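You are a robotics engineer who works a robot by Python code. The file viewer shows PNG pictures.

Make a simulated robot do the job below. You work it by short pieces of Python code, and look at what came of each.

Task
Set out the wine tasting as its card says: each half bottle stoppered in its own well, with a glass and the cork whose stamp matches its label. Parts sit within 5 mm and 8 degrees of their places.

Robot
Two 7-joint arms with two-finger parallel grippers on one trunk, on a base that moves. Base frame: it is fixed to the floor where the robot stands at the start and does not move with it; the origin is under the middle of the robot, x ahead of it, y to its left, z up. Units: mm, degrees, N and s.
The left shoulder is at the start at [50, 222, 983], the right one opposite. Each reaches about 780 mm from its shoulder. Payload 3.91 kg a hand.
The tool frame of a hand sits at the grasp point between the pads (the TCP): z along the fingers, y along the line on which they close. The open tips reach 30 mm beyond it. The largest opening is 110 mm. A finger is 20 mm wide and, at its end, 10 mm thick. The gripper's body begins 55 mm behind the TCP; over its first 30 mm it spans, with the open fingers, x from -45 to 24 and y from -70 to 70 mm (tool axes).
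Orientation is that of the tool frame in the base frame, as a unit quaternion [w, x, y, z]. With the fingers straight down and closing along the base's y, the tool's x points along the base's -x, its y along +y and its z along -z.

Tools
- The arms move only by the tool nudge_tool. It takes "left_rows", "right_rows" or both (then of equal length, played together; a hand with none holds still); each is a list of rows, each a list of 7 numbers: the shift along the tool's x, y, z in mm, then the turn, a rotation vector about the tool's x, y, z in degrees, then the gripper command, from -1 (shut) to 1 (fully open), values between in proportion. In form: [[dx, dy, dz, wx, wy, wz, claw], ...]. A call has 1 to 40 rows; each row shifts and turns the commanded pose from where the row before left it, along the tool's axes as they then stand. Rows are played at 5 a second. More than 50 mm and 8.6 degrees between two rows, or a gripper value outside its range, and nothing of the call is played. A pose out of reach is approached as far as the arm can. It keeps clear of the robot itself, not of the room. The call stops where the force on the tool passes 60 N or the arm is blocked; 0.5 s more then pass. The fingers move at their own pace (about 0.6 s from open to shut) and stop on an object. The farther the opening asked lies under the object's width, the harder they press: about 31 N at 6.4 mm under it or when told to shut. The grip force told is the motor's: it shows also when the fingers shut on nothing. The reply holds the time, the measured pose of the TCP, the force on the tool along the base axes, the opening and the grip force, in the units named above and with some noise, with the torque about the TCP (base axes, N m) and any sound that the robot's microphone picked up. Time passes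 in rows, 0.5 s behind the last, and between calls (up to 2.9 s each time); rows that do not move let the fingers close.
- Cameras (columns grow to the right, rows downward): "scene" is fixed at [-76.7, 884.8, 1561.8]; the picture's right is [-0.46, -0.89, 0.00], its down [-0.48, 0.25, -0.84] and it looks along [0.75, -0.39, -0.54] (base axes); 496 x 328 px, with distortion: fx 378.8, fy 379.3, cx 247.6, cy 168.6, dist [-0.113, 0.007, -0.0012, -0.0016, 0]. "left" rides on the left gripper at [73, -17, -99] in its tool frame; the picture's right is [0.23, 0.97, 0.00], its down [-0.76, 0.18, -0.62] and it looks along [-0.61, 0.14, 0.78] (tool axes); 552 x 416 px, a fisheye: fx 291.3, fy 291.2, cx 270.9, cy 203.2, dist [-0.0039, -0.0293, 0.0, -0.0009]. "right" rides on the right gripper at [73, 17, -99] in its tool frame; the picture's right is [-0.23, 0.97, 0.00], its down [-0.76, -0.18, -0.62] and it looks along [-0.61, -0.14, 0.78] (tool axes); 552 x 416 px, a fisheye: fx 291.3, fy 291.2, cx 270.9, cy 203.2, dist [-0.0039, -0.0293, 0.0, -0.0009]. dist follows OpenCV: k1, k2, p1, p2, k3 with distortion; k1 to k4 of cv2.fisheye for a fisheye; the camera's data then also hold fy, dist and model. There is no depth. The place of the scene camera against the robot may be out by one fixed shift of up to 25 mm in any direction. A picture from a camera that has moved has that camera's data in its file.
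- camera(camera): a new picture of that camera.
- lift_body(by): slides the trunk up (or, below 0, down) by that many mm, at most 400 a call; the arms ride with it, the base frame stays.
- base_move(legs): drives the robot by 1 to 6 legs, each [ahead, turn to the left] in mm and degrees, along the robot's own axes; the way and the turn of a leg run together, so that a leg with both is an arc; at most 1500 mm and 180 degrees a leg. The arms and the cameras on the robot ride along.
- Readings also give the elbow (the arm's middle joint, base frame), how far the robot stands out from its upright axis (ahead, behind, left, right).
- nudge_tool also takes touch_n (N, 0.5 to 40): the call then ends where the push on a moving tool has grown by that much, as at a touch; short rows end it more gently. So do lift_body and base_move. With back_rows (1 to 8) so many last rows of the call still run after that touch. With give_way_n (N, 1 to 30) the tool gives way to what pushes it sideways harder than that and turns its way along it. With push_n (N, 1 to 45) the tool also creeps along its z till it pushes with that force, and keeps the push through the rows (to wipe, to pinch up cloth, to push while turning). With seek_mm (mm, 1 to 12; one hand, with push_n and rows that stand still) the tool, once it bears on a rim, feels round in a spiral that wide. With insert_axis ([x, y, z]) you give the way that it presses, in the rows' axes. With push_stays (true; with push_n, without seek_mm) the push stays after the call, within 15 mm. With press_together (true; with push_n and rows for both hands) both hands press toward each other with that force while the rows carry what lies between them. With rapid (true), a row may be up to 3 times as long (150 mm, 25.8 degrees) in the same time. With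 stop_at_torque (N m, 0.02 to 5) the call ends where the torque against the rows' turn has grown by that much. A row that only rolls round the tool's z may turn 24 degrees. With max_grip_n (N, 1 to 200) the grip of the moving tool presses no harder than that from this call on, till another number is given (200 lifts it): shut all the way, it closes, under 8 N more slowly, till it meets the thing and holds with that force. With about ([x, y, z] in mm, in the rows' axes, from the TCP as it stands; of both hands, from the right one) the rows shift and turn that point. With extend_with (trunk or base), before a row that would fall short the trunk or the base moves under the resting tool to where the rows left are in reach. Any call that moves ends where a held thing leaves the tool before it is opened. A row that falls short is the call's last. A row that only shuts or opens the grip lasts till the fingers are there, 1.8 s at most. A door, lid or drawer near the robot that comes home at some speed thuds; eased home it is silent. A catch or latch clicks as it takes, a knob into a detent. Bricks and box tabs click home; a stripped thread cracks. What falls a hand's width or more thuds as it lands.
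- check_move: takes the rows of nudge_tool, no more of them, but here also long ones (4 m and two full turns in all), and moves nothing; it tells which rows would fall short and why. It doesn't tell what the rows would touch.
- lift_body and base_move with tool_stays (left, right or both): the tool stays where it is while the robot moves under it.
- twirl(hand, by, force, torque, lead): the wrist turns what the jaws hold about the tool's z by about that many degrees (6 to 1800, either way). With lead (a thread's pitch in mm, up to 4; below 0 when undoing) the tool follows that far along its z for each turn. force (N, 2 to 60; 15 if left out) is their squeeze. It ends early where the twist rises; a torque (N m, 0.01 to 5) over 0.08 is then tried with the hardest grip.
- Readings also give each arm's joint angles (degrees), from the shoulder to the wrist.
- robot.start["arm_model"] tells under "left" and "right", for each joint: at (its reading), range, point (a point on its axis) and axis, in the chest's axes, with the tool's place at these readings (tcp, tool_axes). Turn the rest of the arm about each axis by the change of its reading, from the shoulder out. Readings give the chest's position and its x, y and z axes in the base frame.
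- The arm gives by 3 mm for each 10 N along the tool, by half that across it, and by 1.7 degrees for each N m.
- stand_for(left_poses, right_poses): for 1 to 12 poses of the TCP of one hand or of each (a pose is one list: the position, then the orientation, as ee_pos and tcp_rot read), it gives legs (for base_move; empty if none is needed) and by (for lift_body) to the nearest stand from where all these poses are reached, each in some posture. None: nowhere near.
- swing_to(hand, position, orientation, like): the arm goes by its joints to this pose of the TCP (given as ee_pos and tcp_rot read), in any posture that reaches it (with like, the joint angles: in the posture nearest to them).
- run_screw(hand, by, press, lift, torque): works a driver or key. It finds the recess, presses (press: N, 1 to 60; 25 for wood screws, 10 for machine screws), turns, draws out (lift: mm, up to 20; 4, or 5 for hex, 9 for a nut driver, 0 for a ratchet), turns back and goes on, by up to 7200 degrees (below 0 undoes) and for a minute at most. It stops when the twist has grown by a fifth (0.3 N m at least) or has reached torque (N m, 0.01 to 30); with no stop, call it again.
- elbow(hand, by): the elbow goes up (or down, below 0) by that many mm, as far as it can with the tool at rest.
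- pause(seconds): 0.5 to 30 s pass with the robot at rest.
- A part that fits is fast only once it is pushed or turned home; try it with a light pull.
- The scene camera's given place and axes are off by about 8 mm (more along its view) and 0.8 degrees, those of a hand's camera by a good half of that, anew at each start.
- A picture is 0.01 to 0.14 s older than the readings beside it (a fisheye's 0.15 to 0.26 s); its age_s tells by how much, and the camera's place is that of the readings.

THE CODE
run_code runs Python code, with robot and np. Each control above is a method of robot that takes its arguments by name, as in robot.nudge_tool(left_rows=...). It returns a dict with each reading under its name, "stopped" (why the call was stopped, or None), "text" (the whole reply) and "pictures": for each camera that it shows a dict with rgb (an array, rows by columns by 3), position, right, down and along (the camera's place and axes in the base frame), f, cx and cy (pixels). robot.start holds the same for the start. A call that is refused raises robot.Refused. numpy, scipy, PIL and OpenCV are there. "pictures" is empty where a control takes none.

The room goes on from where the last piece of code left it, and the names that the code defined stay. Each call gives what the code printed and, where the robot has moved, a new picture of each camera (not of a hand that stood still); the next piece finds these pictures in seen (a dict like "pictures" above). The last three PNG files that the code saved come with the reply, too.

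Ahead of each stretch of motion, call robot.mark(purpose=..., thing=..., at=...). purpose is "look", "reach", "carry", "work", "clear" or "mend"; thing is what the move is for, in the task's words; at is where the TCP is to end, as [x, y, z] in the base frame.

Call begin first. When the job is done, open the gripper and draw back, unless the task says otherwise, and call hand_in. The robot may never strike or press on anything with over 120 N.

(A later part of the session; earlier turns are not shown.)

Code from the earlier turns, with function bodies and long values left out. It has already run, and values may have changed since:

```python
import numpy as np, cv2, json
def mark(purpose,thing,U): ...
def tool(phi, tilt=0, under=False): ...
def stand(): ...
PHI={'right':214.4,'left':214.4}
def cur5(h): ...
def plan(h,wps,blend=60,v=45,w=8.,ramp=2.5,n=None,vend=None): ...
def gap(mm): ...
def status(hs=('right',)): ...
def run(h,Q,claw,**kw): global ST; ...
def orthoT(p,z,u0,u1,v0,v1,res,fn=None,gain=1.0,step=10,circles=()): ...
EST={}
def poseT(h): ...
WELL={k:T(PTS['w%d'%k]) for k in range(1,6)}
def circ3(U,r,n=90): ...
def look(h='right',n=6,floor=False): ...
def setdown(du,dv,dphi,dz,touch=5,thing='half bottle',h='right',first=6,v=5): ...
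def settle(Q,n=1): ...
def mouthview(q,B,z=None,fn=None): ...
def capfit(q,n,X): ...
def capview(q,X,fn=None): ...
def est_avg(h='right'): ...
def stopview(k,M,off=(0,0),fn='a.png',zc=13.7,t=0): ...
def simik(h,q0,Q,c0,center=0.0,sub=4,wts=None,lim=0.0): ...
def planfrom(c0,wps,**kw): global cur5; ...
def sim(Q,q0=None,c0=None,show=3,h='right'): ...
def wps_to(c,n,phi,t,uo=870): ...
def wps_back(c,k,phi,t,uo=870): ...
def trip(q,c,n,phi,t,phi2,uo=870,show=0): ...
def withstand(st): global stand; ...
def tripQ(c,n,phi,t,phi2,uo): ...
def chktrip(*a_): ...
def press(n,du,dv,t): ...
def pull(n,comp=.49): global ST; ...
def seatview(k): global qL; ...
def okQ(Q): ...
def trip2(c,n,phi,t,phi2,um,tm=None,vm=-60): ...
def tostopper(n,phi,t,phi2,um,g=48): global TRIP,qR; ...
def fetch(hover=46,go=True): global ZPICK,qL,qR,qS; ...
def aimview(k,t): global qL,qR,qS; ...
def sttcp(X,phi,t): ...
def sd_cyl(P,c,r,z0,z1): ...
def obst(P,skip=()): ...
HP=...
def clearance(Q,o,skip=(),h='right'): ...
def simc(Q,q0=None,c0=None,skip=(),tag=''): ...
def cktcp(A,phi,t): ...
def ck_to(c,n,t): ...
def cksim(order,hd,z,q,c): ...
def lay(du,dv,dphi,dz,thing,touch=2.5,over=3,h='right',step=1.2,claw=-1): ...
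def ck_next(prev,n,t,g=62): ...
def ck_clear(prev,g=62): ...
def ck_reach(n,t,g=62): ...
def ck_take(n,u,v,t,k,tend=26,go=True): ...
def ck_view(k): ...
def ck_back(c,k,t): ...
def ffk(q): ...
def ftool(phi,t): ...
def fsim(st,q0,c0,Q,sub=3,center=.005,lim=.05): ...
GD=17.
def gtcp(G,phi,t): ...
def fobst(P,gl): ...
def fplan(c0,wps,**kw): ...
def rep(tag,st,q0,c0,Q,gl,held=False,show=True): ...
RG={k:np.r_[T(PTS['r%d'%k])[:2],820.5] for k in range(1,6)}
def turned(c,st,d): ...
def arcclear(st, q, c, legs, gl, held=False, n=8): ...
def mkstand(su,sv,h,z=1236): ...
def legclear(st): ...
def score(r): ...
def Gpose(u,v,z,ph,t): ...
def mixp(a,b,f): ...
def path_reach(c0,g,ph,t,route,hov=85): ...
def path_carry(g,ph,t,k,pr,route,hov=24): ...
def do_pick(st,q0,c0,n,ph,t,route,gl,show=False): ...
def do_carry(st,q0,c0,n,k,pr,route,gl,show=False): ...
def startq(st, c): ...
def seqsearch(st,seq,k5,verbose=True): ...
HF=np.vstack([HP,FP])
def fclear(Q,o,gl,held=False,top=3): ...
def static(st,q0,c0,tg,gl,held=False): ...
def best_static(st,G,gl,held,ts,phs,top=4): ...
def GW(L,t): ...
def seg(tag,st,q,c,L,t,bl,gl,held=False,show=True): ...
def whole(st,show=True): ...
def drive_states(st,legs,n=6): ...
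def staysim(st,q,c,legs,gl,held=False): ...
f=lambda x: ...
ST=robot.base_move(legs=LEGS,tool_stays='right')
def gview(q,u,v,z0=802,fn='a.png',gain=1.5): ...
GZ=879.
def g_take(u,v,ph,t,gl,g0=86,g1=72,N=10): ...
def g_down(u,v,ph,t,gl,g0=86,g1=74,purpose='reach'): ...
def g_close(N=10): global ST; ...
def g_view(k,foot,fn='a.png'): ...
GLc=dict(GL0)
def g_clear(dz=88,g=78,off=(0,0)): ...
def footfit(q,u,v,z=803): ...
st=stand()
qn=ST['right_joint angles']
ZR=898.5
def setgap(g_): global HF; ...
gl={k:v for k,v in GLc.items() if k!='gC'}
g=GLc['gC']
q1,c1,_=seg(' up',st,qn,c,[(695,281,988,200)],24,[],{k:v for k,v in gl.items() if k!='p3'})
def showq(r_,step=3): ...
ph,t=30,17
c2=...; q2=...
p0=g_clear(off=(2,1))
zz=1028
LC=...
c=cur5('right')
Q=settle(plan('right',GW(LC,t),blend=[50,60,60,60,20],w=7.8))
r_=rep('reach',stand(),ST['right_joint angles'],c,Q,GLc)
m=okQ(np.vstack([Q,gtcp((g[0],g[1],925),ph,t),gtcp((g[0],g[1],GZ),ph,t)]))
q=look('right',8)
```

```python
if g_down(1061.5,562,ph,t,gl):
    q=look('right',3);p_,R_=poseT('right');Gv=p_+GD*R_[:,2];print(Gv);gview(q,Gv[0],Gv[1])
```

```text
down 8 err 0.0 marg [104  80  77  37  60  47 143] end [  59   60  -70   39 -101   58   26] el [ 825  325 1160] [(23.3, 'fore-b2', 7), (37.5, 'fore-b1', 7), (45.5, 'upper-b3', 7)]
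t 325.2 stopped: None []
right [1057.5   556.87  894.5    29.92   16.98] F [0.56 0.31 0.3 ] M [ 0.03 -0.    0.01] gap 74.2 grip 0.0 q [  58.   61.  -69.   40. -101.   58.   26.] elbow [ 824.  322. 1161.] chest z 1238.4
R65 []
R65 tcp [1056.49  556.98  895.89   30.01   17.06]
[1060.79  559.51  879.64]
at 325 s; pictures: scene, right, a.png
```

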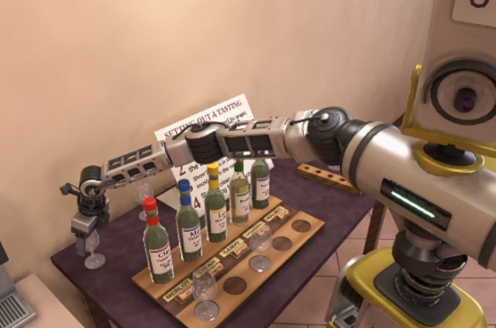

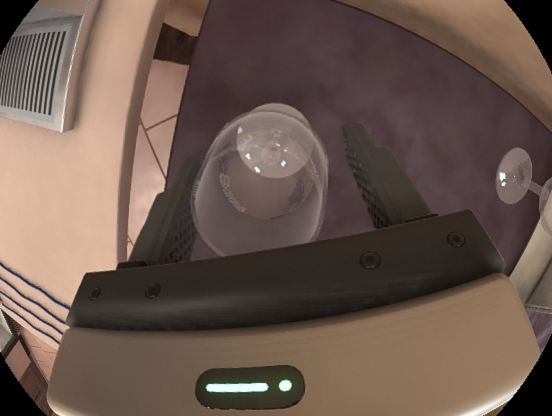

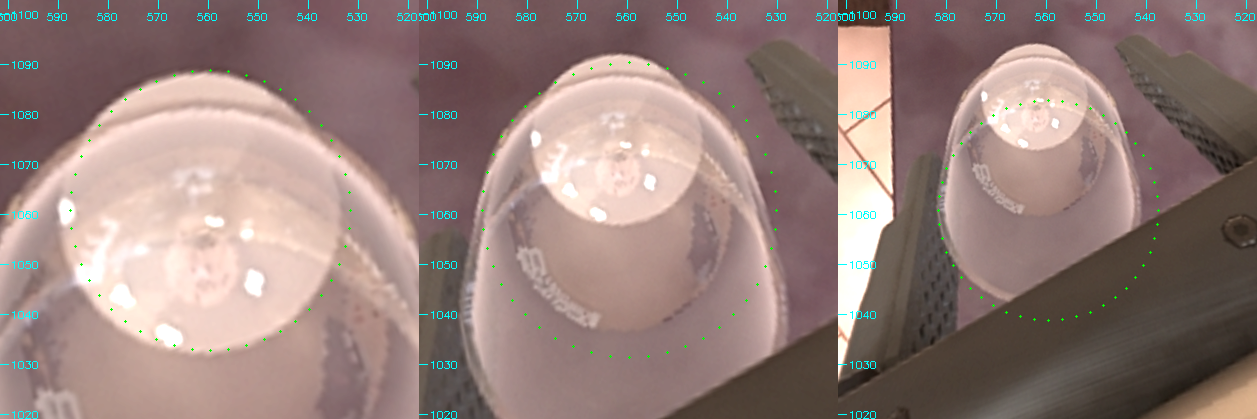

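```python
g_close(10)
q=look('right',4);p_,R_=poseT('right');Gv=p_+GD*R_[:,2];print(Gv);gview(q,Gv[0],Gv[1]);pv=(p_,R_);EST.pop('right',None)
c=cur5('right');G=c[:3]+GD*tool(c[3],c[4])[:,2];pr=230;r=RG[2];tt=c[4];setgap(72)
L=[(G[0]-6,G[1]+3,975,ph+10),(930,590,1045,ph+55),(790,572,1066,pr-95),(712,440,1066,pr-32),(r[0],r[1]+2,1050,pr),(r[0],r[1]+2,960,pr),(r[0],r[1]+2,ZR+22,pr)]
Q=settle(plan('right',GW(L,tt),blend=[40,60,60,40,22,20],v=44,w=7.8));QQ=np.vstack([Q,Q[-1]-[0,0,25,0,0]]);r_=rep('carry',stand(),ST['right_joint angles'],c,QQ,gl,True);print(okQ(QQ));print(Q.round()[::2])
```

```text
t 326.8 stopped: None []
right [1057.5   556.87  894.7    30.02   16.97] F [-0.43 -0.79 -0.1 ] M [0.   0.   0.03] gap 56.7 grip 8.7 q [  58.   61.  -69.   40. -101.   58.   26.] elbow [ 824.  322. 1161.] chest z 1238.4
R66 []
R66 tcp [1056.46  557.05  896.07   30.02   17.09]
[1060.76  559.58  879.82]
carry 34 err 0.0 marg [101  49  69   8  62  20  55] end [  45   89  -78  127  -96   72 -117] el [ 841  194 1224] [(-2.3, 'hand-p1', 33), (27.8, 'fore-b2', 0), (31.5, 'glass-p1', 24)]
ok
[[1057.  557.  903.   31.   17.]
 [1052.  559.  972.   39.   17.]
 [1015.  567. 1013.   54.   17.]
 [ 973.  576. 1036.   69.   17.]
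 [ 931.  583. 1058.   84.   17.]
 [ 890.  580. 1067.  100.   17.]
 [ 848.  575. 1074.  115.   17.]
 [ 808.  569. 1080.  130.   17.]
 [ 781.  547. 1082.  146.   17.]
 [ 762.  516. 1082.  161.   17.]
 [ 743.  486. 1082.  176.   17.]
 [ 725.  455. 1082.  191.   17.]
 [ 711.  426. 1078.  207.   17.]
 [ 701.  399. 1070.  222.   17.]
 [ 696.  385. 1014.  230.   17.]
 [ 696.  385.  945.  230.   17.]
 [ 696.  385.  937.  230.   17.]]
at 327 s; pictures: scene, right, a.png
```

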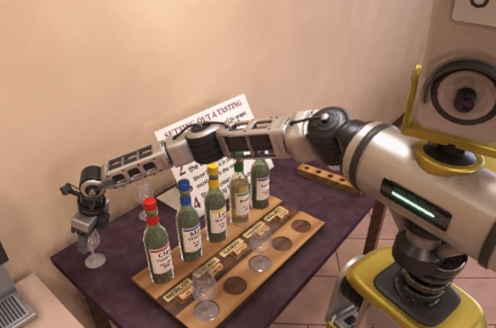

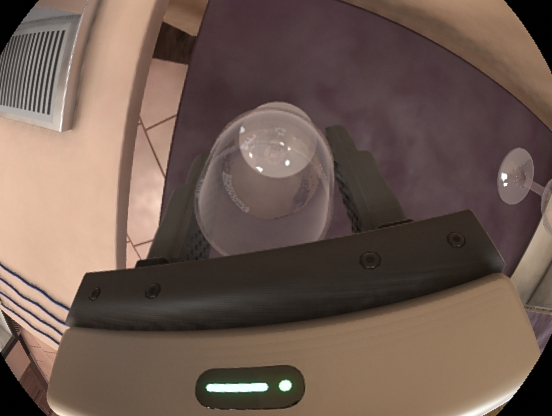

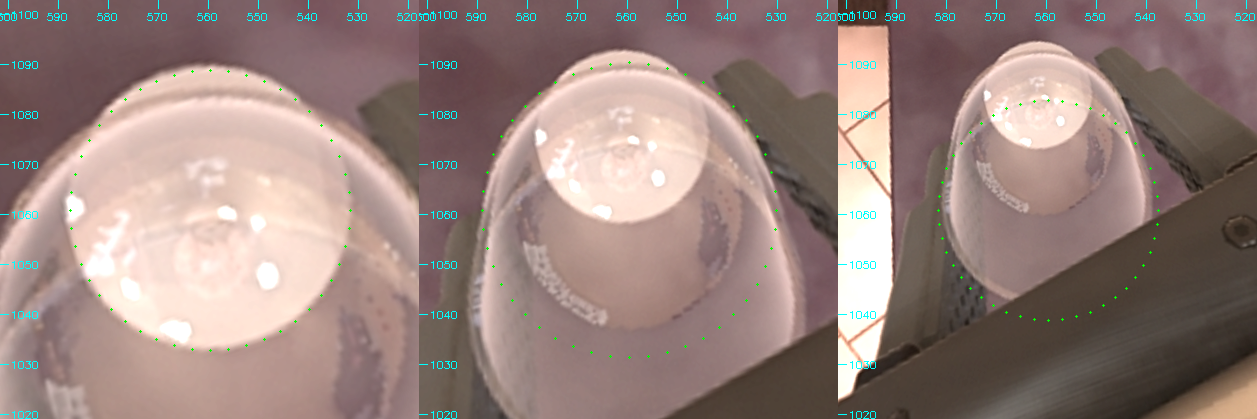

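```python
HP0=HP.copy()
HP=np.vstack([HP0,[[x,y,-55] for x in(-45,-35,-24,-10,7,24) for y in np.arange(-70,71,7)],[[-45,y,-70] for y in np.arange(-70,71,14)]]);setgap(72)
for pr in (170,180,190,200,255,270):
    L=[(G[0]-6,G[1]+3,975,ph+10),(930,590,1045,ph+40),(790,572,1066,pr-75),(715,440,1066,pr-22),(r[0],r[1]+1,1050,pr),(r[0],r[1]+1,960,pr),(r[0],r[1]+1,ZR+22,pr)]
    Q=settle(plan('right',GW(L,tt),blend=[40,60,60,40,22,20],v=44,w=7.8));QQ=np.vstack([Q,Q[-1]-[0,0,22,0,0]]);r_=rep('carry %d'%pr,stand(),ST['right_joint angles'],c,QQ,gl,True)
```

```text
carry 170 26 err 0.0 marg [100  33  56   4  62  35 101] end [ 51 101 -91 131 -94  49 -69] el [ 827  146 1263] [(12.6, 'hand-p1', 25), (13.0, 'hand-p3', 25), (27.8, 'fore-b2', 0)]
carry 180 28 err 0.0 marg [100  35  59   6  62  35  92] end [ 49  99 -88 130 -92  52 -78] el [ 830  154 1258] [(13.1, 'hand-p1', 27), (14.9, 'hand-p3', 27), (27.7, 'fore-b2', 0)]
carry 190 29 err 0.0 marg [100  38  62   7  62  33  84] end [ 48  98 -85 129 -91  56 -87] el [ 833  162 1252] [(11.3, 'hand-p1', 28), (14.5, 'hand-p3', 28), (27.7, 'fore-b2', 0)]
carry 200 30 err 0.0 marg [100  41  64   8  62  29  76] end [ 47  96 -83 128 -92  60 -95] el [ 836  170 1246] [(6.5, 'hand-p1', 29), (17.8, 'hand-p3', 29), (27.8, 'fore-b2', 0)]
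carry 255 37 err 0.0 marg [98 54 66  7 62 11 38] end [  49   85  -81  129 -101   80 -134] el [ 843  210 1211] [(6.5, 'hand-p1', 36), (27.8, 'fore-b2', 0), (31.6, 'glass-p1', 28)]
carry 270 39 err 0.0 marg [96 57 63  5 59  7 27] end [  52   83  -84  131 -105   83 -144] el [ 843  219 1206] [(9.6, 'hand-p1', 38), (27.8, 'fore-b2', 0), (31.6, 'glass-p1', 30)]
at 327 s; pictures: none, as the robot has not moved
```

```python
pr=180;FOOT=pv[1].T@(np.array([1061.2,560.0,803])-pv[0]);print(FOOT)
L=[(G[0]-6,G[1]+3,975,ph+10),(930,590,1045,ph+40),(790,572,1066,pr-75),(715,440,1066,pr-22),(r[0]+1,r[1]+1,1050,pr),(r[0]+1,r[1]+1,960,pr),(r[0]+1,r[1]+1,ZR+24,pr)]
Q=settle(plan('right',GW(L,tt),blend=[40,60,60,40,22,20],v=42,w=7.8));m=okQ(np.vstack([Q,Q[-1]-[0,0,26,0,0]]));assert m=='ok',m
mark('carry','glass',Q[-1][:3]-[0,0,24]);run('right',Q,-1);q=g_view(2,FOOT)
```

```text
[-22.02   0.05  90.6 ]
t 332.5 stopped: None []
right [698.48 382.24 938.8  180.05  16.83] F [-0.22  0.52 -1.8 ] M [ 0.    0.01 -0.01] gap 56.7 grip 8.6 q [ 58. 102. -91. 132. -90.  57. -79.] elbow [ 825.  141. 1263.] chest z 1241.8
R67 [('r1', [1.0, 1.7], 30.2), ('r4', [1.1, 2.3], 30.1), ('r5', [0.9, 2.7], 30.1)]
R67 ex [-0.8  -0.32 -0.09  0.07 -0.21 -0.05] res 0.15
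R67 tcp [698.2  381.26 938.12 180.04  16.94]
foot [692.87 381.48 845.03] ring [693.25 379.34 820.5 ]
at 332 s; pictures: scene, right, a.png
```

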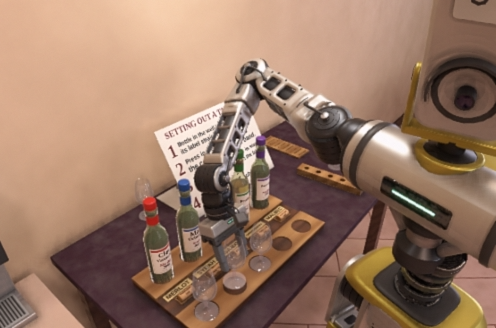

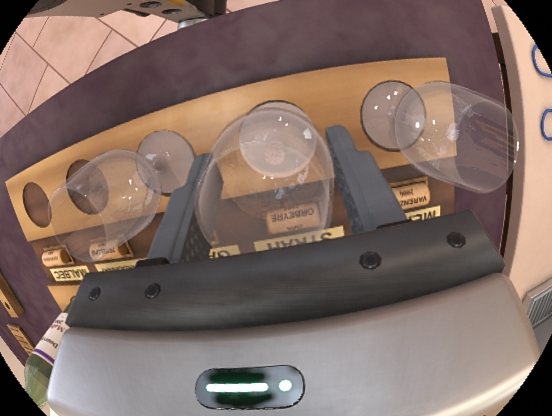

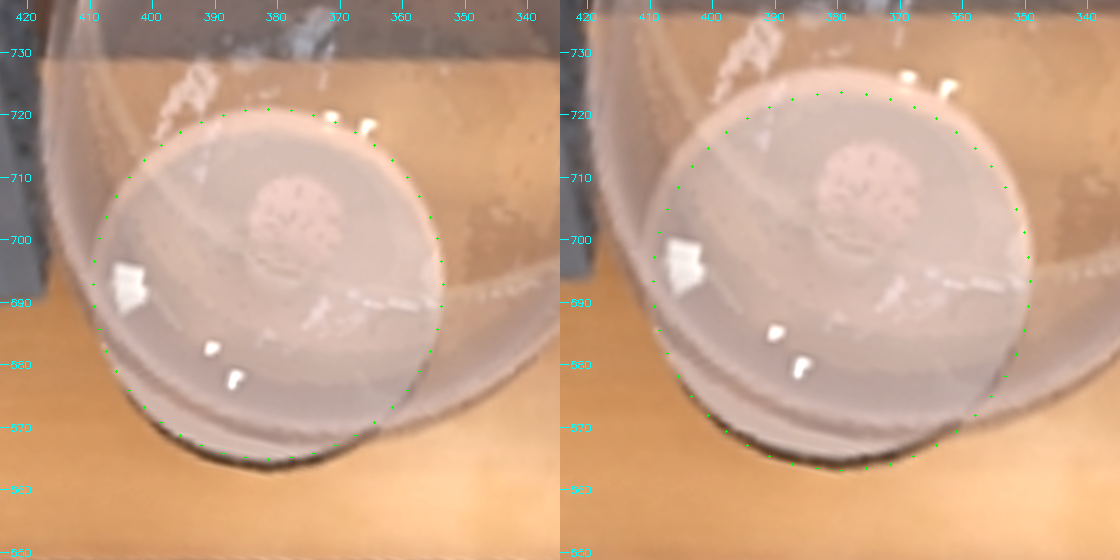

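```python
lay(.7,-2.0,0,22.5,'glass',touch=2,over=4)
q=g_view(2,FOOT)
```

```text
t 334.9 stopped: stopped in row 9 (right hand): the force on the tool changed by as much as was asked; the commanded pose now lies on the row's line, as far along as the tool got []
right [700.07 381.38 913.9  180.05  16.83] F [-0.96  0.29  0.1 ] M [-0.01  0.02  0.01] gap 56.7 grip 9.5 q [ 55.  99. -94. 130. -93.  52. -79.] elbow [ 830.  150. 1254.] chest z 1241.8
went down 24.899999999999977
R68 [('r1', [-0.0, 2.1], 30.3), ('r2', [0.3, 1.9], 30.3), ('r4', [0.5, 2.3], 30.1), ('r5', [0.4, 2.8], 30.0)]
R68 ex [-1.28  0.07  0.28 -0.02 -0.17  0.02] res 0.18
R68 tcp [699.49 378.31 914.95 180.02  16.88]
foot [694.26 378.71 821.87] ring [693.25 379.34 820.5 ]
at 335 s; pictures: scene, right, a.png
```

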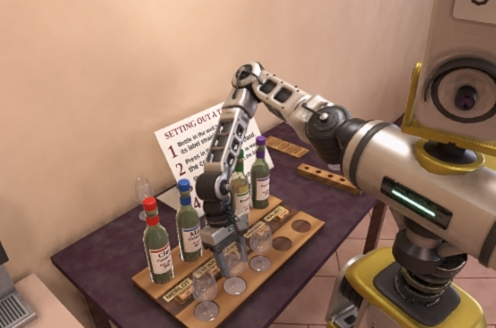

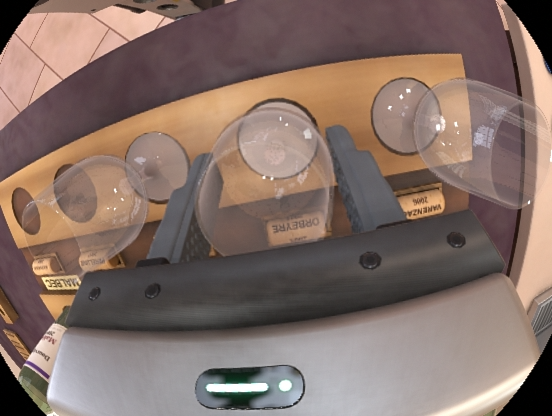

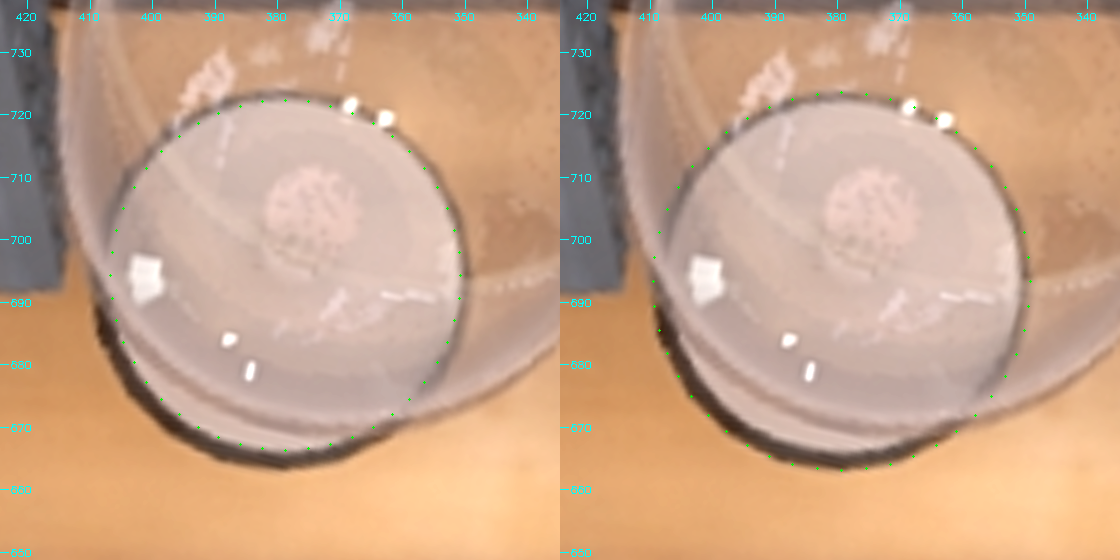

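```python
def fobst(P,gl):
    o={}
    for k in range(1,6): o['b%d'%k]=np.minimum(sd_cyl(P,WELL[k],28.6,800,975),sd_cyl(P,WELL[k],15,800,1067))
    for n,g_ in gl.items(): o[n]=np.minimum(sd_cyl(P,g_,30,800,g_[2]+103),sd_cyl(P,g_,25,800,g_[2]+132))
    X=P[:,[0,2]];ds=[]
    for a0,a1 in (((976,802.),(1132,1062.)),((1168,802.),(1132,1062.))):
        a0=np.array(a0);d=np.array(a1)-a0;t=np.clip((X-a0)@d/(d@d),0,1);ds.append(np.linalg.norm(X-a0-t[:,None]*d,axis=1))
    f=(X[:,1]-802)/260;ins=(f<1)&(X[:,0]>976+156*f)&(X[:,0]<1168-36*f)
    o['card']=np.hypot(np.where(ins,0,np.minimum(*ds)),np.maximum(np.maximum(-170-P[:,1],P[:,1]-260),0));o['wall']=1180-P[:,0]
    return o
EST.pop('right',None);GLc.pop('gC',None);GLc['p2']=RG[2]+[0,0,1];st=stand();c=cur5('right');qn=ST['right_joint angles']
gl={k:v for k,v in GLc.items() if k!='gA'};g=GLc['gA'];setgap(70)
q1,c1,_=seg(' up',st,qn,c,[(695,380,988,180)],17,[],{k:v for k,v in gl.items() if k!='p2'})
setgap(82)
for ph,t in ((-15,20),(-25,20),(-35,20),(-25,26),(-35,26),(-50,26),(-25,16)):
    LA=[(735,380,1118,150,18),(920,372,1122,60,t),(1030,365,1075,ph+10),(g[0]-10,g[1]+6,1000,ph),(g[0],g[1],968,ph)]
    q2,c2,r_=seg(' pickA %d %d'%(ph,t),st,q1,c1,LA+[(g[0],g[1],GZ,ph)],t,[60,50,40,20,2],gl)
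showq(r_)
```

```text
up 4 err 0.0 marg [109  38  55   7  73  48  91] end [ 61 109 -81 137 -79  67 -81] el [ 811  113 1282] [(13.0, 'hand-p1', 0), (16.5, 'hand-p3', 0), (46.6, 'fore-b2', 0)]
 pickA -15 20 30 err 0.0 marg [86 17 68  7 68 34 93] end [ 20  85 -52  55 -96  52  67] el [ 840  201 1206] [(7.4, 'hand-card', 28), (8.1, 'hand-wall', 27), (34.5, 'hand-p2', 0)]
 pickA -25 20 31 err 0.0 marg [84 17 68  7 61 34 90] end [  18   81  -43   52 -103   59   76] el [ 838  207 1190] [(11.9, 'hand-card', 29), (12.0, 'hand-wall', 28), (34.6, 'hand-p2', 0)]
 pickA -35 20 32 err 0.0 marg [81 17 68  7 52 34 81] end [  18   76  -32   48 -112   67   82] el [ 835  217 1169] [(15.3, 'hand-card', 31), (17.5, 'hand-wall', 29), (34.7, 'hand-p2', 0)]
 pickA -25 26 31 err 0.0 marg [83 14 68  7 54 35 83] end [  18   83  -46   58 -110   57   86] el [ 839  204 1196] [(15.3, 'hand-card', 30), (24.5, 'hand-wall', 28), (34.6, 'hand-p2', 0)]
 pickA -35 26 32 err 0.0 marg [81 14 68  7 47 35 75] end [  17   77  -35   53 -117   66   90] el [ 835  214 1172] [(22.1, 'hand-card', 30), (23.7, 'hand-wall', 29), (32.2, 'fore-b3', 31)]
 pickA -50 26 34 err 0.1 marg [72 14 68  7 31 24 64] end [  24   67  -22   42 -133   77   95] el [ 826  245 1137] [(8.0, 'fore-b3', 33), (15.9, 'hand-wall', 31), (19.0, 'hand-card', 32)]
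 pickA -25 16 31 err 0.0 marg [84 18 68  7 64 34 93] end [  19   79  -40   47 -100   62   69] el [ 837  212 1182] [(4.0, 'hand-wall', 28), (9.7, 'hand-card', 29), (34.6, 'hand-p2', 0)]
[[  62  110  -79  137  -77   68  -79  806  107 1285]
 [  68  121  -63  134  -61   80  -64  775   64 1302]
 [  66  126  -60  128  -60   77  -50  757   49 1315]
 [  62  128  -60  124  -63   72  -34  749   46 1330]
 [  57  129  -59  118  -67   68  -15  749   53 1344]
 [  51  127  -57  112  -71   65    6  757   69 1356]
 [  43  125  -55  108  -76   63   30  769   90 1364]
 [  35  121  -51  101  -80   64   53  787  116 1362]
 [  26  114  -45   91  -84   69   74  807  145 1346]
 [  19   94  -38   61  -93   70   73  839  186 1255]
 [  19   79  -40   47 -100   62   69  837  212 1182]]
at 335 s; pictures: none, as the robot has not moved
```

```python
ph,t=-30,25;setgap(82)
LA=[(735,380,1112,150,20),(920,372,1115,60,t),(1030,368,1060,ph+10),(g[0]-12,g[1]+7,995,ph),(g[0],g[1],968,ph)]
q2,c2,r_=seg(' pickA',st,q1,c1,LA+[(g[0],g[1],GZ,ph)],t,[60,50,40,20,2],gl);setgap(60)
for pr,P in ((150,(735,320)),(165,(735,300))):
    L=[(g[0]-10,g[1]+5,975,ph),(1030,350,1090,ph+25),(935,345,1175,ph+75),(790,P[1]+10,1175,pr-25),(P[0],P[1],1066,pr)]
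    q3,c3,r_=seg(' carry',st,q2,c2,L,t,[30,50,50,55],gl,True)
    for legs in ([[-190,-31]],[[-150,-31]]):
        s1,q4=staysim(st,q3,c3,legs,gl,True);setgap(72)
        q5,c5,r_=seg('   r4',s1,q4,c3,[(697,190,1060,pr-5),(693,180,960,pr-10),(693,180,ZR,pr-10),(694,180,988,pr-10)],t,[40,20,1],gl,True)
        g2=dict(gl);g2['p4']=RG[4]+[0,0,1];del g2['g5'];setgap(86)
        for p5,t5 in ((90,0),(60,0),(30,0)):
            q6,c6,r_=seg('      g5 %d'%p5,s1,q5,c5,[(700,120,1010,pr-20,18),(790,-290,1000,p5),(800,-322,968,p5),(800,-322,GZ,p5)],t5,[40,30,2],g2)
            q7,c7,r_=seg('         r5',s1,q6,c6,[(798,-318,960,p5),(700,50,965,p5),(693,80,ZR+22,p5),(693,80,ZR,p5),(693,80,990,p5)],t5,[40,30,2,1],g2,True)
        setgap(60)
```

```text
pickA 31 err 0.0 marg [82 14 68  7 52 37 79] end [  17   80  -40   55 -112   61   87] el [ 837  209 1184] [(18.2, 'hand-card', 30), (24.5, 'hand-wall', 28), (30.4, 'hand-b2', 8)]
 carry 26 err 0.0 marg [81  9 62 10 53 26 83] end [ 83 135 -85 134 -62  81 -78] el [ 717    4 1268] [(19.7, 'hand-card', 0), (26.1, 'hand-wall', 0), (31.0, 'glass-b2', 17)]
stay err 0.0 marg [86. 29. 66. 14. 91. 25. 98.] end [ 84.  41. -77.  71. -73.  90. -74.] [ 714.    6. 1221.] [(36.0, 'glass-p3', 0), (40.4, 'glass-p2', 0), (52.0, 'hand-b2', 0)] leg 121 max u 310 end [ 227.   91.   45. 1242.]
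   r4 10 err 0.0 marg [86 67 63 37 85 25 99] end [ 70  72 -79 107 -75  73 -65] el [ 689 -154 1208] [(24.6, 'hand-b4', 6), (28.2, 'hand-p3', 6), (31.5, 'glass-p3', 2)]
      g5 90 15 err 0.0 marg [99 25 32 25 84 41 78] end [  69  107 -115   70  -63   51  -94] el [ 572 -287 1260] [(26.5, 'hand-p4', 0), (36.7, 'hand-b5', 2), (37.9, 'hand-b4', 0)]
         r5 15 err 0.0 marg [103  28  36  18  56  29  79] end [ 57  83 -65 126 -98  86  -3] el [ 660 -206 1221] [(40.7, 'glass-p4', 11), (59.6, 'hand-p4', 11), (62.9, 'hand-b5', 11)]
      g5 60 15 err 0.0 marg [ 99  24  32  24  84  41 107] end [  67  107 -115   69  -62   51  -65] el [ 574 -286 1262] [(26.6, 'hand-p4', 0), (37.6, 'hand-b5', 2), (38.1, 'hand-b4', 0)]
         r5 15 err 0.0 marg [105  28  36  18  56  29 108] end [ 56  83 -64 126 -98  86  27] el [ 660 -206 1219] [(40.7, 'glass-p4', 11), (46.7, 'hand-p4', 11), (50.4, 'hand-b5', 8)]
      g5 30 19 err 0.0 marg [ 99  24  34  22  82  41 109] end [  64  107 -113   69  -60   50  -35] el [ 577 -284 1265] [(26.5, 'hand-p4', 0), (38.0, 'hand-b4', 0), (38.7, 'hand-b5', 2)]
         r5 15 err 0.0 marg [107  28  38  18  56  29 114] end [ 53  83 -60 126 -98  86  57] el [ 659 -206 1218] [(16.5, 'hand-p4', 11), (38.1, 'hand-b5', 10), (40.7, 'glass-p4', 11)]
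stay err 0.0 marg [ 87.  28.  65.  14.  92.  26. 101.] end [ 83.  49. -77.  84. -72.  89. -70.] [ 736.   -0. 1220.] [(36.0, 'glass-p3', 0), (40.4, 'glass-p2', 0), (52.0, 'hand-b2', 0)] leg 114 max u 312 end [ 246.  125.   45. 1242.]
   r4 10 err 0.0 marg [ 88  68  62  30  84  27 102] end [ 68  79 -79 114 -75  71 -66] el [ 692 -153 1218] [(24.6, 'hand-b4', 6), (28.2, 'hand-p3', 6), (31.5, 'glass-p3', 2)]
      g5 90 15 err 0.0 marg [97 20 26 20 86 43 71] end [  73  111 -121   67  -61   52 -101] el [ 576 -262 1258] [(26.5, 'hand-p4', 0), (36.7, 'hand-b5', 2), (37.9, 'hand-b4', 0)]
         r5 15 err 0.0 marg [99 23 31 11 55 34 72] end [ 53  92 -64 133 -97  81  -4] el [ 655 -202 1245] [(40.7, 'glass-p4', 11), (59.6, 'hand-p4', 11), (62.9, 'hand-b5', 11)]
      g5 60 15 err 0.0 marg [ 99  19  27  19  85  43 101] end [  71  110 -120   67  -60   51  -71] el [ 579 -260 1261] [(26.6, 'hand-p4', 0), (37.6, 'hand-b5', 2), (38.1, 'hand-b4', 0)]
         r5 15 err 0.0 marg [101  23  32  11  55  34 102] end [ 50  92 -61 133 -97  81  26] el [ 655 -202 1246] [(40.7, 'glass-p4', 11), (46.7, 'hand-p4', 11), (50.4, 'hand-b5', 8)]
      g5 30 19 err 0.0 marg [101  19  28  18  85  43 108] end [  68  110 -119   67  -57   50  -42] el [ 583 -257 1265] [(26.5, 'hand-p4', 0), (38.0, 'hand-b4', 0), (38.7, 'hand-b5', 2)]
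         r5 15 err 0.0 marg [104  23  33  11  55  35 114] end [ 45  93 -57 133 -97  80  56] el [ 655 -202 1247] [(16.5, 'hand-p4', 11), (38.1, 'hand-b5', 10), (40.7, 'glass-p4', 11)]
 carry 28 err 0.0 marg [81  9 63 12 53 19 80] end [ 82 134 -84 132 -61  87 -92] el [ 721    7 1269] [(19.7, 'hand-card', 0), (26.1, 'hand-wall', 0), (31.3, 'glass-b3', 18)]
stay err 0.0 marg [86. 30. 66. 16. 92. 18. 82.] end [ 84.  40. -77.  69. -72.  97. -90.] [ 713.   11. 1222.] [(35.5, 'glass-p3', 0), (50.7, 'glass-p2', 0), (53.5, 'hand-b2', 0)] leg 121 max u 310 end [ 227.   91.   45. 1242.]
   r4 9 err 0.0 marg [86 67 63 42 87 19 84] end [ 72  68 -80 102 -73  80 -80] el [ 696 -134 1204] [(22.3, 'hand-p3', 5), (32.3, 'glass-p3', 1), (37.1, 'hand-b4', 5)]
      g5 90 15 err 0.0 marg [97 25 31 27 86 36 78] end [  69  108 -116   70  -64   51  -94] el [ 572 -287 1259] [(25.2, 'hand-p4', 0), (38.1, 'hand-b5', 2), (40.1, 'hand-b4', 0)]
         r5 15 err 0.0 marg [102  28  35  18  56  29  79] end [ 58  83 -66 126 -98  86  -3] el [ 660 -206 1221] [(40.7, 'glass-p4', 11), (59.6, 'hand-p4', 11), (62.9, 'hand-b5', 11)]
      g5 60 17 err 0.0 marg [97 24 32 25 85 36 94] end [  67  107 -115   69  -62   50  -65] el [ 574 -286 1262] [(25.2, 'hand-p4', 0), (36.0, 'hand-b5', 3), (40.0, 'hand-b4', 0)]
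         r5 15 err 0.0 marg [105  28  37  18  56  29 108] end [ 56  83 -63 126 -98  86  27] el [ 660 -206 1219] [(40.7, 'glass-p4', 11), (46.7, 'hand-p4', 11), (50.4, 'hand-b5', 8)]
      g5 30 21 err 0.0 marg [97 24 34 24 84 36 94] end [  64  107 -113   69  -60   50  -35] el [ 577 -284 1265] [(25.2, 'hand-p4', 0), (33.9, 'hand-b5', 3), (40.1, 'hand-b4', 0)]
         r5 15 err 0.0 marg [108  28  38  18  56  28 114] end [ 52  83 -60 126 -98  87  57] el [ 659 -206 1217] [(16.5, 'hand-p4', 11), (38.1, 'hand-b5', 10), (40.7, 'glass-p4', 11)]
stay err 0.0 marg [87. 28. 66. 16. 93. 19. 86.] end [ 83.  48. -77.  81. -71.  96. -85.] [ 736.    3. 1220.] [(35.5, 'glass-p3', 0), (50.7, 'glass-p2', 0), (53.5, 'hand-b2', 0)] leg 114 max u 312 end [ 246.  125.   45. 1242.]
   r4 9 err 0.0 marg [87 72 62 34 87 20 88] end [ 70  75 -80 110 -73  78 -80] el [ 702 -134 1212] [(22.3, 'hand-p3', 5), (32.3, 'glass-p3', 1), (37.1, 'hand-b4', 5)]
      g5 90 15 err 0.0 marg [96 20 26 22 87 37 71] end [  74  111 -121   67  -62   52 -101] el [ 575 -262 1257] [(25.2, 'hand-p4', 0), (38.1, 'hand-b5', 2), (40.1, 'hand-b4', 0)]
         r5 15 err 0.0 marg [99 23 31 11 55 34 73] end [ 53  92 -64 133 -97  81  -4] el [ 655 -202 1245] [(40.7, 'glass-p4', 11), (59.6, 'hand-p4', 11), (62.9, 'hand-b5', 11)]
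      g5 60 17 err 0.0 marg [99 20 27 21 87 37 94] end [  71  110 -120   67  -59   51  -71] el [ 579 -260 1261] [(25.2, 'hand-p4', 0), (36.0, 'hand-b5', 3), (40.0, 'hand-b4', 0)]
         r5 15 err 0.0 marg [102  23  32  11  55  34 102] end [ 49  92 -61 133 -97  81  26] el [ 655 -202 1246] [(40.7, 'glass-p4', 11), (46.7, 'hand-p4', 11), (50.4, 'hand-b5', 8)]
      g5 30 21 err 0.0 marg [99 19 29 20 86 37 94] end [  67  109 -118   67  -56   49  -43] el [ 583 -257 1265] [(25.2, 'hand-p4', 0), (33.9, 'hand-b5', 3), (40.1, 'hand-b4', 0)]
         r5 15 err 0.0 marg [103  23  33  11  55  35 114] end [ 44  93 -56 133 -97  80  56] el [ 655 -202 1247] [(16.5, 'hand-p4', 11), (38.1, 'hand-b5', 10), (40.7, 'glass-p4', 11)]
at 335 s; pictures: none, as the robot has not moved
```

```python
p0=g_clear(g=70,off=(1,-.5));orthoT(p0,823,650,740,230,530,.3,'b.png',gain=1.2)
assert ST['stopped'] is None
setgap(82);c=cur5('right');Q=settle(plan('right',GW(LA,t),blend=[60,50,40,20],w=7.8));r_=rep('reach',stand(),ST['right_joint angles'],c,Q,GLc)
m=okQ(np.vstack([Q,gtcp((g[0],g[1],925),ph,t),gtcp((g[0],g[1],GZ),ph,t)]));assert m=='ok' and r_[3][0][0]>18 and r_[1]<1,m
mark('reach','glass',gtcp((g[0],g[1],GZ),ph,t)[:3]);run('right',Q,list(np.linspace(gap(70),gap(84),len(Q))))
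q=look('right',8);gview(q,g[0],g[1])
```

```text
t 337.1 stopped: None []
right [ 700.74  380.89 1004.6   180.04   16.97] F [-0.44  1.04  0.8 ] M [ 0.04  0.02 -0.06] gap 69.6 grip 0.1 q [ 62. 108. -81. 137. -80.  68. -80.] elbow [ 810.  115. 1276.] chest z 1241.8
reach 32 err 0.0 marg [83 14 67  7 59 37 79] end [  17   92  -39   65 -105   68   87] el [ 840  189 1245] [(19.7, 'hand-card', 30), (24.2, 'hand-gA', 30), (24.5, 'hand-wall', 30)]
t 343.8 stopped: None []
right [1108.44  335.59  982.5   -30.35   24.99] F [ 1.06 -0.32 -0.4 ] M [ 0.03 -0.   -0.02] gap 83.0 grip 0.0 q [  28.   92.  -50.   65. -105.   68.   87.] elbow [ 842.  186. 1247.] chest z 1241.9
R69 []
R69 tcp [1107.67  336.    983.16  -30.16   24.88]
at 344 s; pictures: scene, right, b.png, a.png
```

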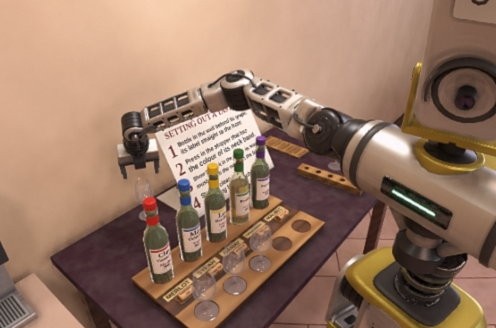

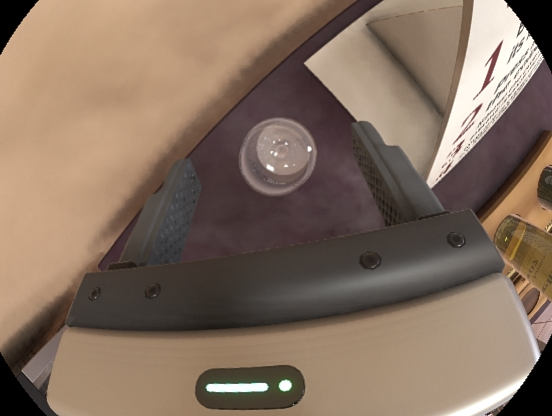

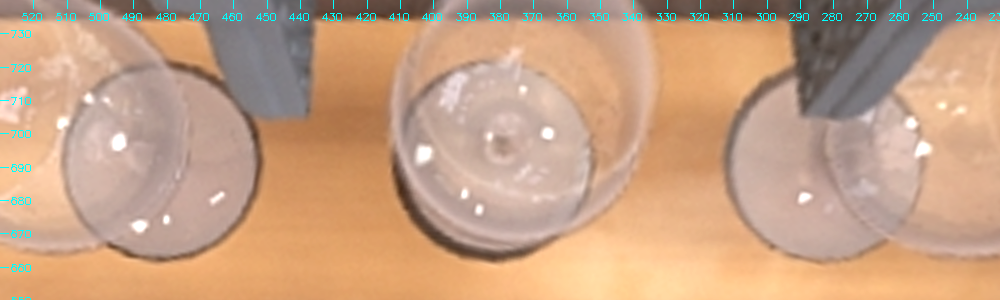

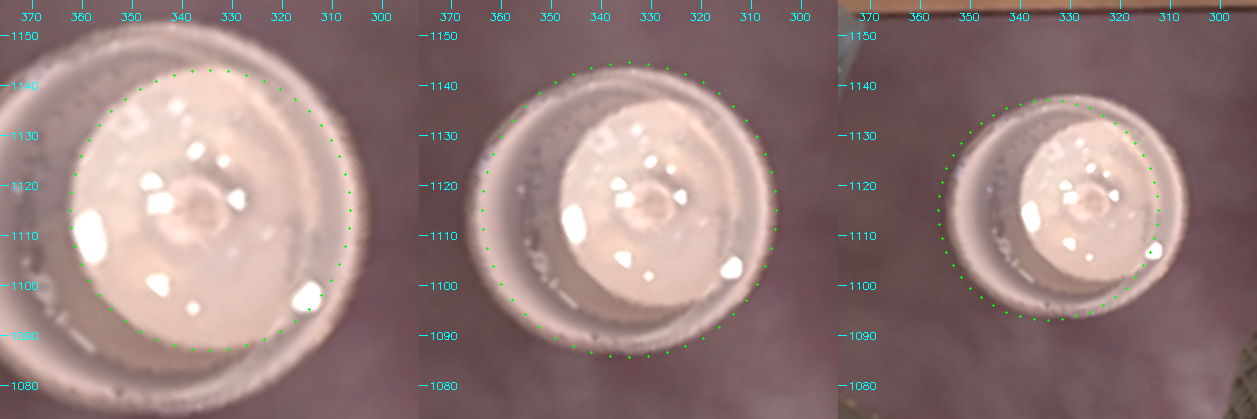

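```python
if g_down(1115,334.8,ph,t,gl,g0=83,g1=74):
    q=look('right',3);p_,R_=poseT('right');Gv=p_+GD*R_[:,2];print(Gv);gview(q,Gv[0],Gv[1])
```

```text
down 8 err 0.0 marg [92 56 94 53 55 48 84] end [  26   81  -53   55 -109   59   88] el [ 839  212 1192] [(18.5, 'hand-card', 7), (24.5, 'hand-wall', 2), (44.3, 'fore-b3', 7)]
t 348.1 stopped: None []
right [1108.98  337.97  893.4   -30.25   25.28] F [-0.26 -0.11 -0.3 ] M [0.03 0.01 0.02] gap 76.1 grip 0.0 q [  26.   81.  -53.   55. -109.   60.   88.] elbow [ 841.  214. 1193.] chest z 1241.9
R70 []
R70 tcp [1108.48  337.51  893.41  -30.09   25.14]
[1114.7   333.83  878.02]
at 348 s; pictures: scene, right, a.png
```

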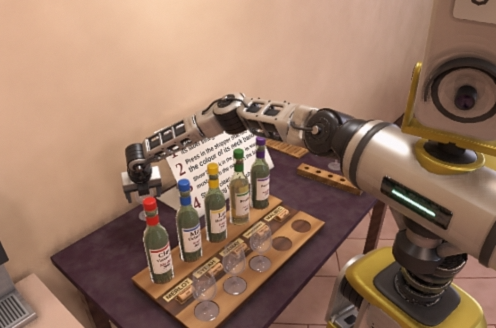

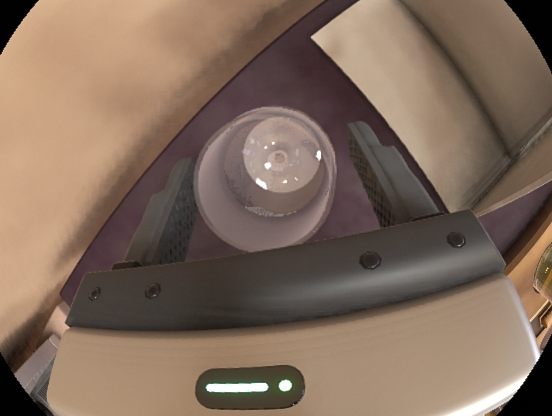

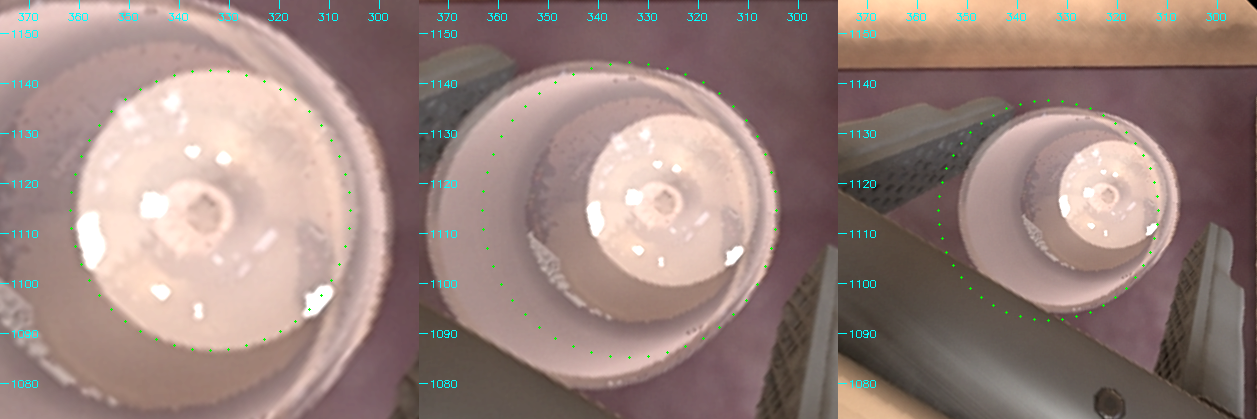

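```python
g_close(10)
q=look('right',4);p_,R_=poseT('right');Gv=p_+GD*R_[:,2];print(Gv);gview(q,Gv[0],Gv[1]);pv=(p_,R_);EST.pop('right',None)
c=cur5('right');G=c[:3]+GD*tool(c[3],c[4])[:,2];tt=c[4];setgap(60);pr=155;P=(735,315)
L=[(G[0]-8,G[1]+6,975,ph),(1030,352,1090,ph+25),(935,345,1178,ph+75),(790,P[1]+10,1178,pr-25),(P[0],P[1],1070,pr)]
Q=settle(plan('right',GW(L,tt),blend=[30,50,50,55],v=44,w=7.8));r_=rep('carry',stand(),ST['right_joint angles'],c,Q,gl,True);print(okQ(Q));showq(r_)
staysim(stand(),r_[0],Q[-1],[[-170,-31]],gl,True);
```

```text
t 349.8 stopped: None []
right [1108.78  338.26  893.4   -29.75   25.25] F [ 0.27  0.65 -0.3 ] M [ 0.01 -0.01 -0.02] gap 57.4 grip 9.4 q [  26.   81.  -53.   55. -109.   60.   88.] elbow [ 840.  213. 1190.] chest z 1241.9
R71 []
R71 tcp [1108.35  337.81  893.53  -29.71   25.14]
[1114.6   334.18  878.14]
carry 30 err 0.0 marg [85 11 63 11 55 23 83] end [ 83 134 -84 133 -61  84 -82] el [ 720    6 1267] [(18.9, 'hand-card', 0), (25.5, 'hand-wall', 0), (34.0, 'glass-b2', 18)]
ok
[[  25   82  -53   56 -109   60   88  840  209 1198]
 [  28   98  -50   75 -103   68   88  835  174 1272]
 [  34  119  -53  100  -94   64   74  792  120 1356]
 [  45  129  -56  110  -85   60   50  752   77 1375]
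 [  56  135  -56  115  -75   64   22  724   40 1362]
 [  67  136  -59  117  -67   70   -3  714   17 1332]
 [  75  136  -61  118  -60   78  -26  712    7 1304]
 [  80  135  -61  119  -55   87  -45  717    7 1286]
 [  83  134  -66  123  -52   92  -62  722    8 1273]
 [  84  134  -83  133  -60   85  -81  719    5 1263]]
stay err 0.0 marg [86. 29. 66. 15. 92. 23. 95.] end [ 84.  44. -77.  76. -72.  92. -77.] [ 725.    6. 1221.] [(39.6, 'glass-p3', 0), (45.8, 'glass-p2', 0), (54.6, 'hand-b2', 0)] leg 118 max u 311 end [ 236.  108.   45. 1242.]
at 350 s; pictures: scene, right, a.png
```

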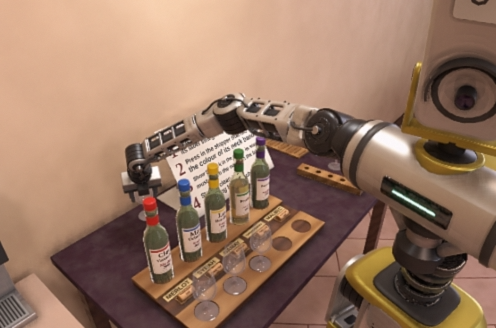

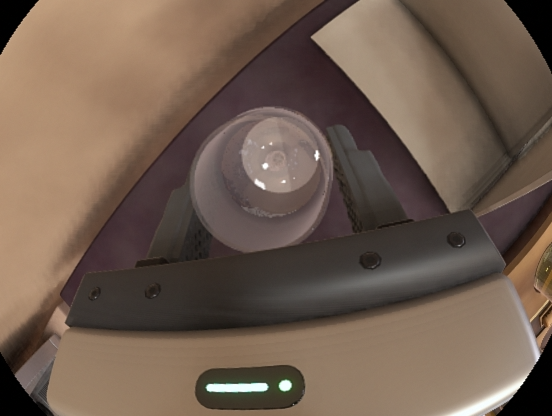

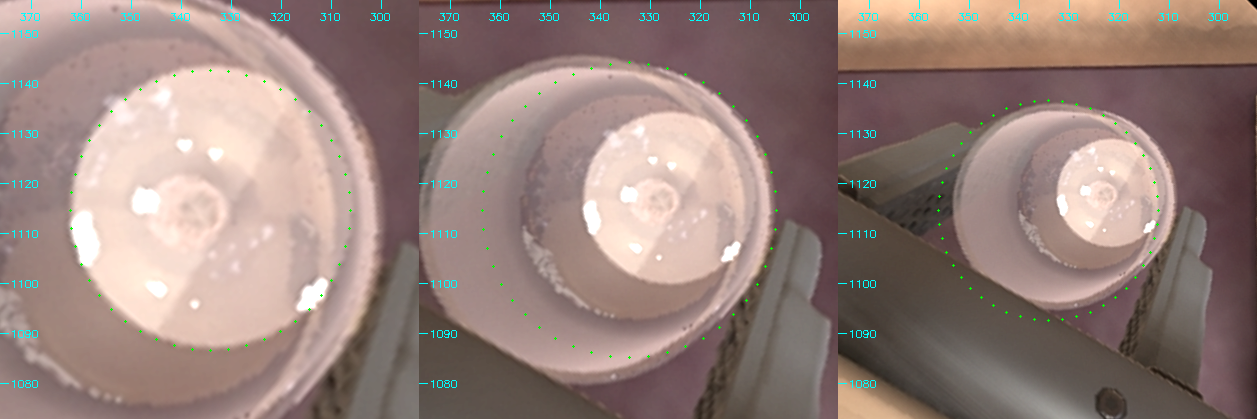

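```python
FOOT=pv[1].T@(np.array([1115.1,334.1,803])-pv[0]);print(FOOT);r=RG[4]
mark('carry','glass',gtcp((r[0],r[1],ZR),pr-10,tt)[:3]);run('right',Q,-1);assert ST['stopped'] is None and np.linalg.norm(cur5('right')[:3]-Q[-1][:3])<8
ST=robot.base_move(legs=[[-170,-31]],tool_stays='right');PHI['left']+=-31;status(('right','left'));print(stand())
c=cur5('right');setgap(72)
L=[(700,192,1060,pr-6),(r[0],r[1]+1,965,pr-10),(r[0],r[1]+1,ZR+22,pr-10)]
Q=settle(plan('right',GW(L,tt),blend=[40,20],v=38));QQ=np.vstack([Q,Q[-1]-[0,0,24,0,0]]);r_=rep('r4',stand(),ST['right_joint angles'],c,QQ,gl,True);print(okQ(QQ))
```

```text
[-31.48  -0.45  85.22]
t 356.0 stopped: None []
right [ 743.7   315.39 1085.4   154.89   25.32] F [-0.61 -0.18 -1.2 ] M [-0.    0.02 -0.04] gap 57.4 grip 9.5 q [ 85. 134. -84. 133. -61.  85. -81.] elbow [ 725.    7. 1259.] chest z 1239.7
t 360.9 stopped: None []
right [ 741.22  318.57 1085.6   155.47   25.43] F [-0.63  0.04 -1.  ] M [0.   0.01 0.03] gap 57.4 grip 9.1 q [ 86.  44. -80.  76. -69.  91. -78.] elbow [ 727.   12. 1229.] chest z 1239.4
left [ 420.81  441.   1014.5   197.19  -62.83] F [-0.29 -0.96  0.4 ] M [ 0.02 -0.03 -0.02] gap 109.8 grip 0.1 q [ 11.  50. -48. 143.  -1. -56.  48.] elbow [  -5.  486. 1041.] chest z 1239.4
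(np.float64(237.57662850935787), np.float64(105.43564665769618), np.float64(45.53896045269529), np.float64(1239.4))
r4 12 err 0.0 marg [84 69 59 35 86 25 95] end [ 64  71 -88 103 -78  61 -76] el [ 701 -131 1188] [(24.1, 'hand-b4', 11), (24.5, 'hand-p3', 8), (32.4, 'glass-p3', 3)]
ok
at 361 s; pictures: scene, right, left
```

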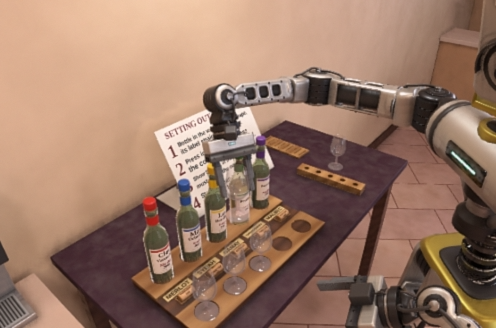

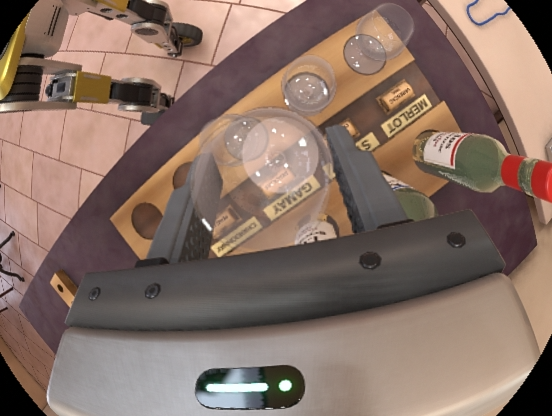

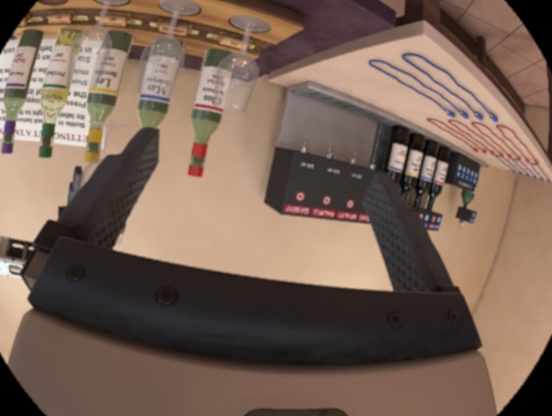

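```python
assert ST['stopped'] is None
mark('carry','glass',Q[-1][:3]-[0,0,22]);run('right',Q,-1);q=g_view(4,FOOT)
```

```text
t 363.4 stopped: None []
right [698.61 176.73 935.1  145.25  25.32] F [-0.44  0.51 -0.8 ] M [0.   0.01 0.  ] gap 57.4 grip 9.7 q [ 68.  72. -89. 105. -76.  64. -75.] elbow [ 703. -136. 1198.] chest z 1239.3
R72 [('r3', [-0.1, 2.2], 30.2), ('r4', [-0.0, 2.9], 30.0)]
R72 ex [-1.1   1.36 -0.42 -0.17 -0.17  0.  ] res 0.27
R72 tcp [698.39 175.   936.09 145.32  25.21]
foot [691.38 178.61 845.58] ring [692.91 180.15 820.5 ]
at 363 s; pictures: scene, right, a.png
```

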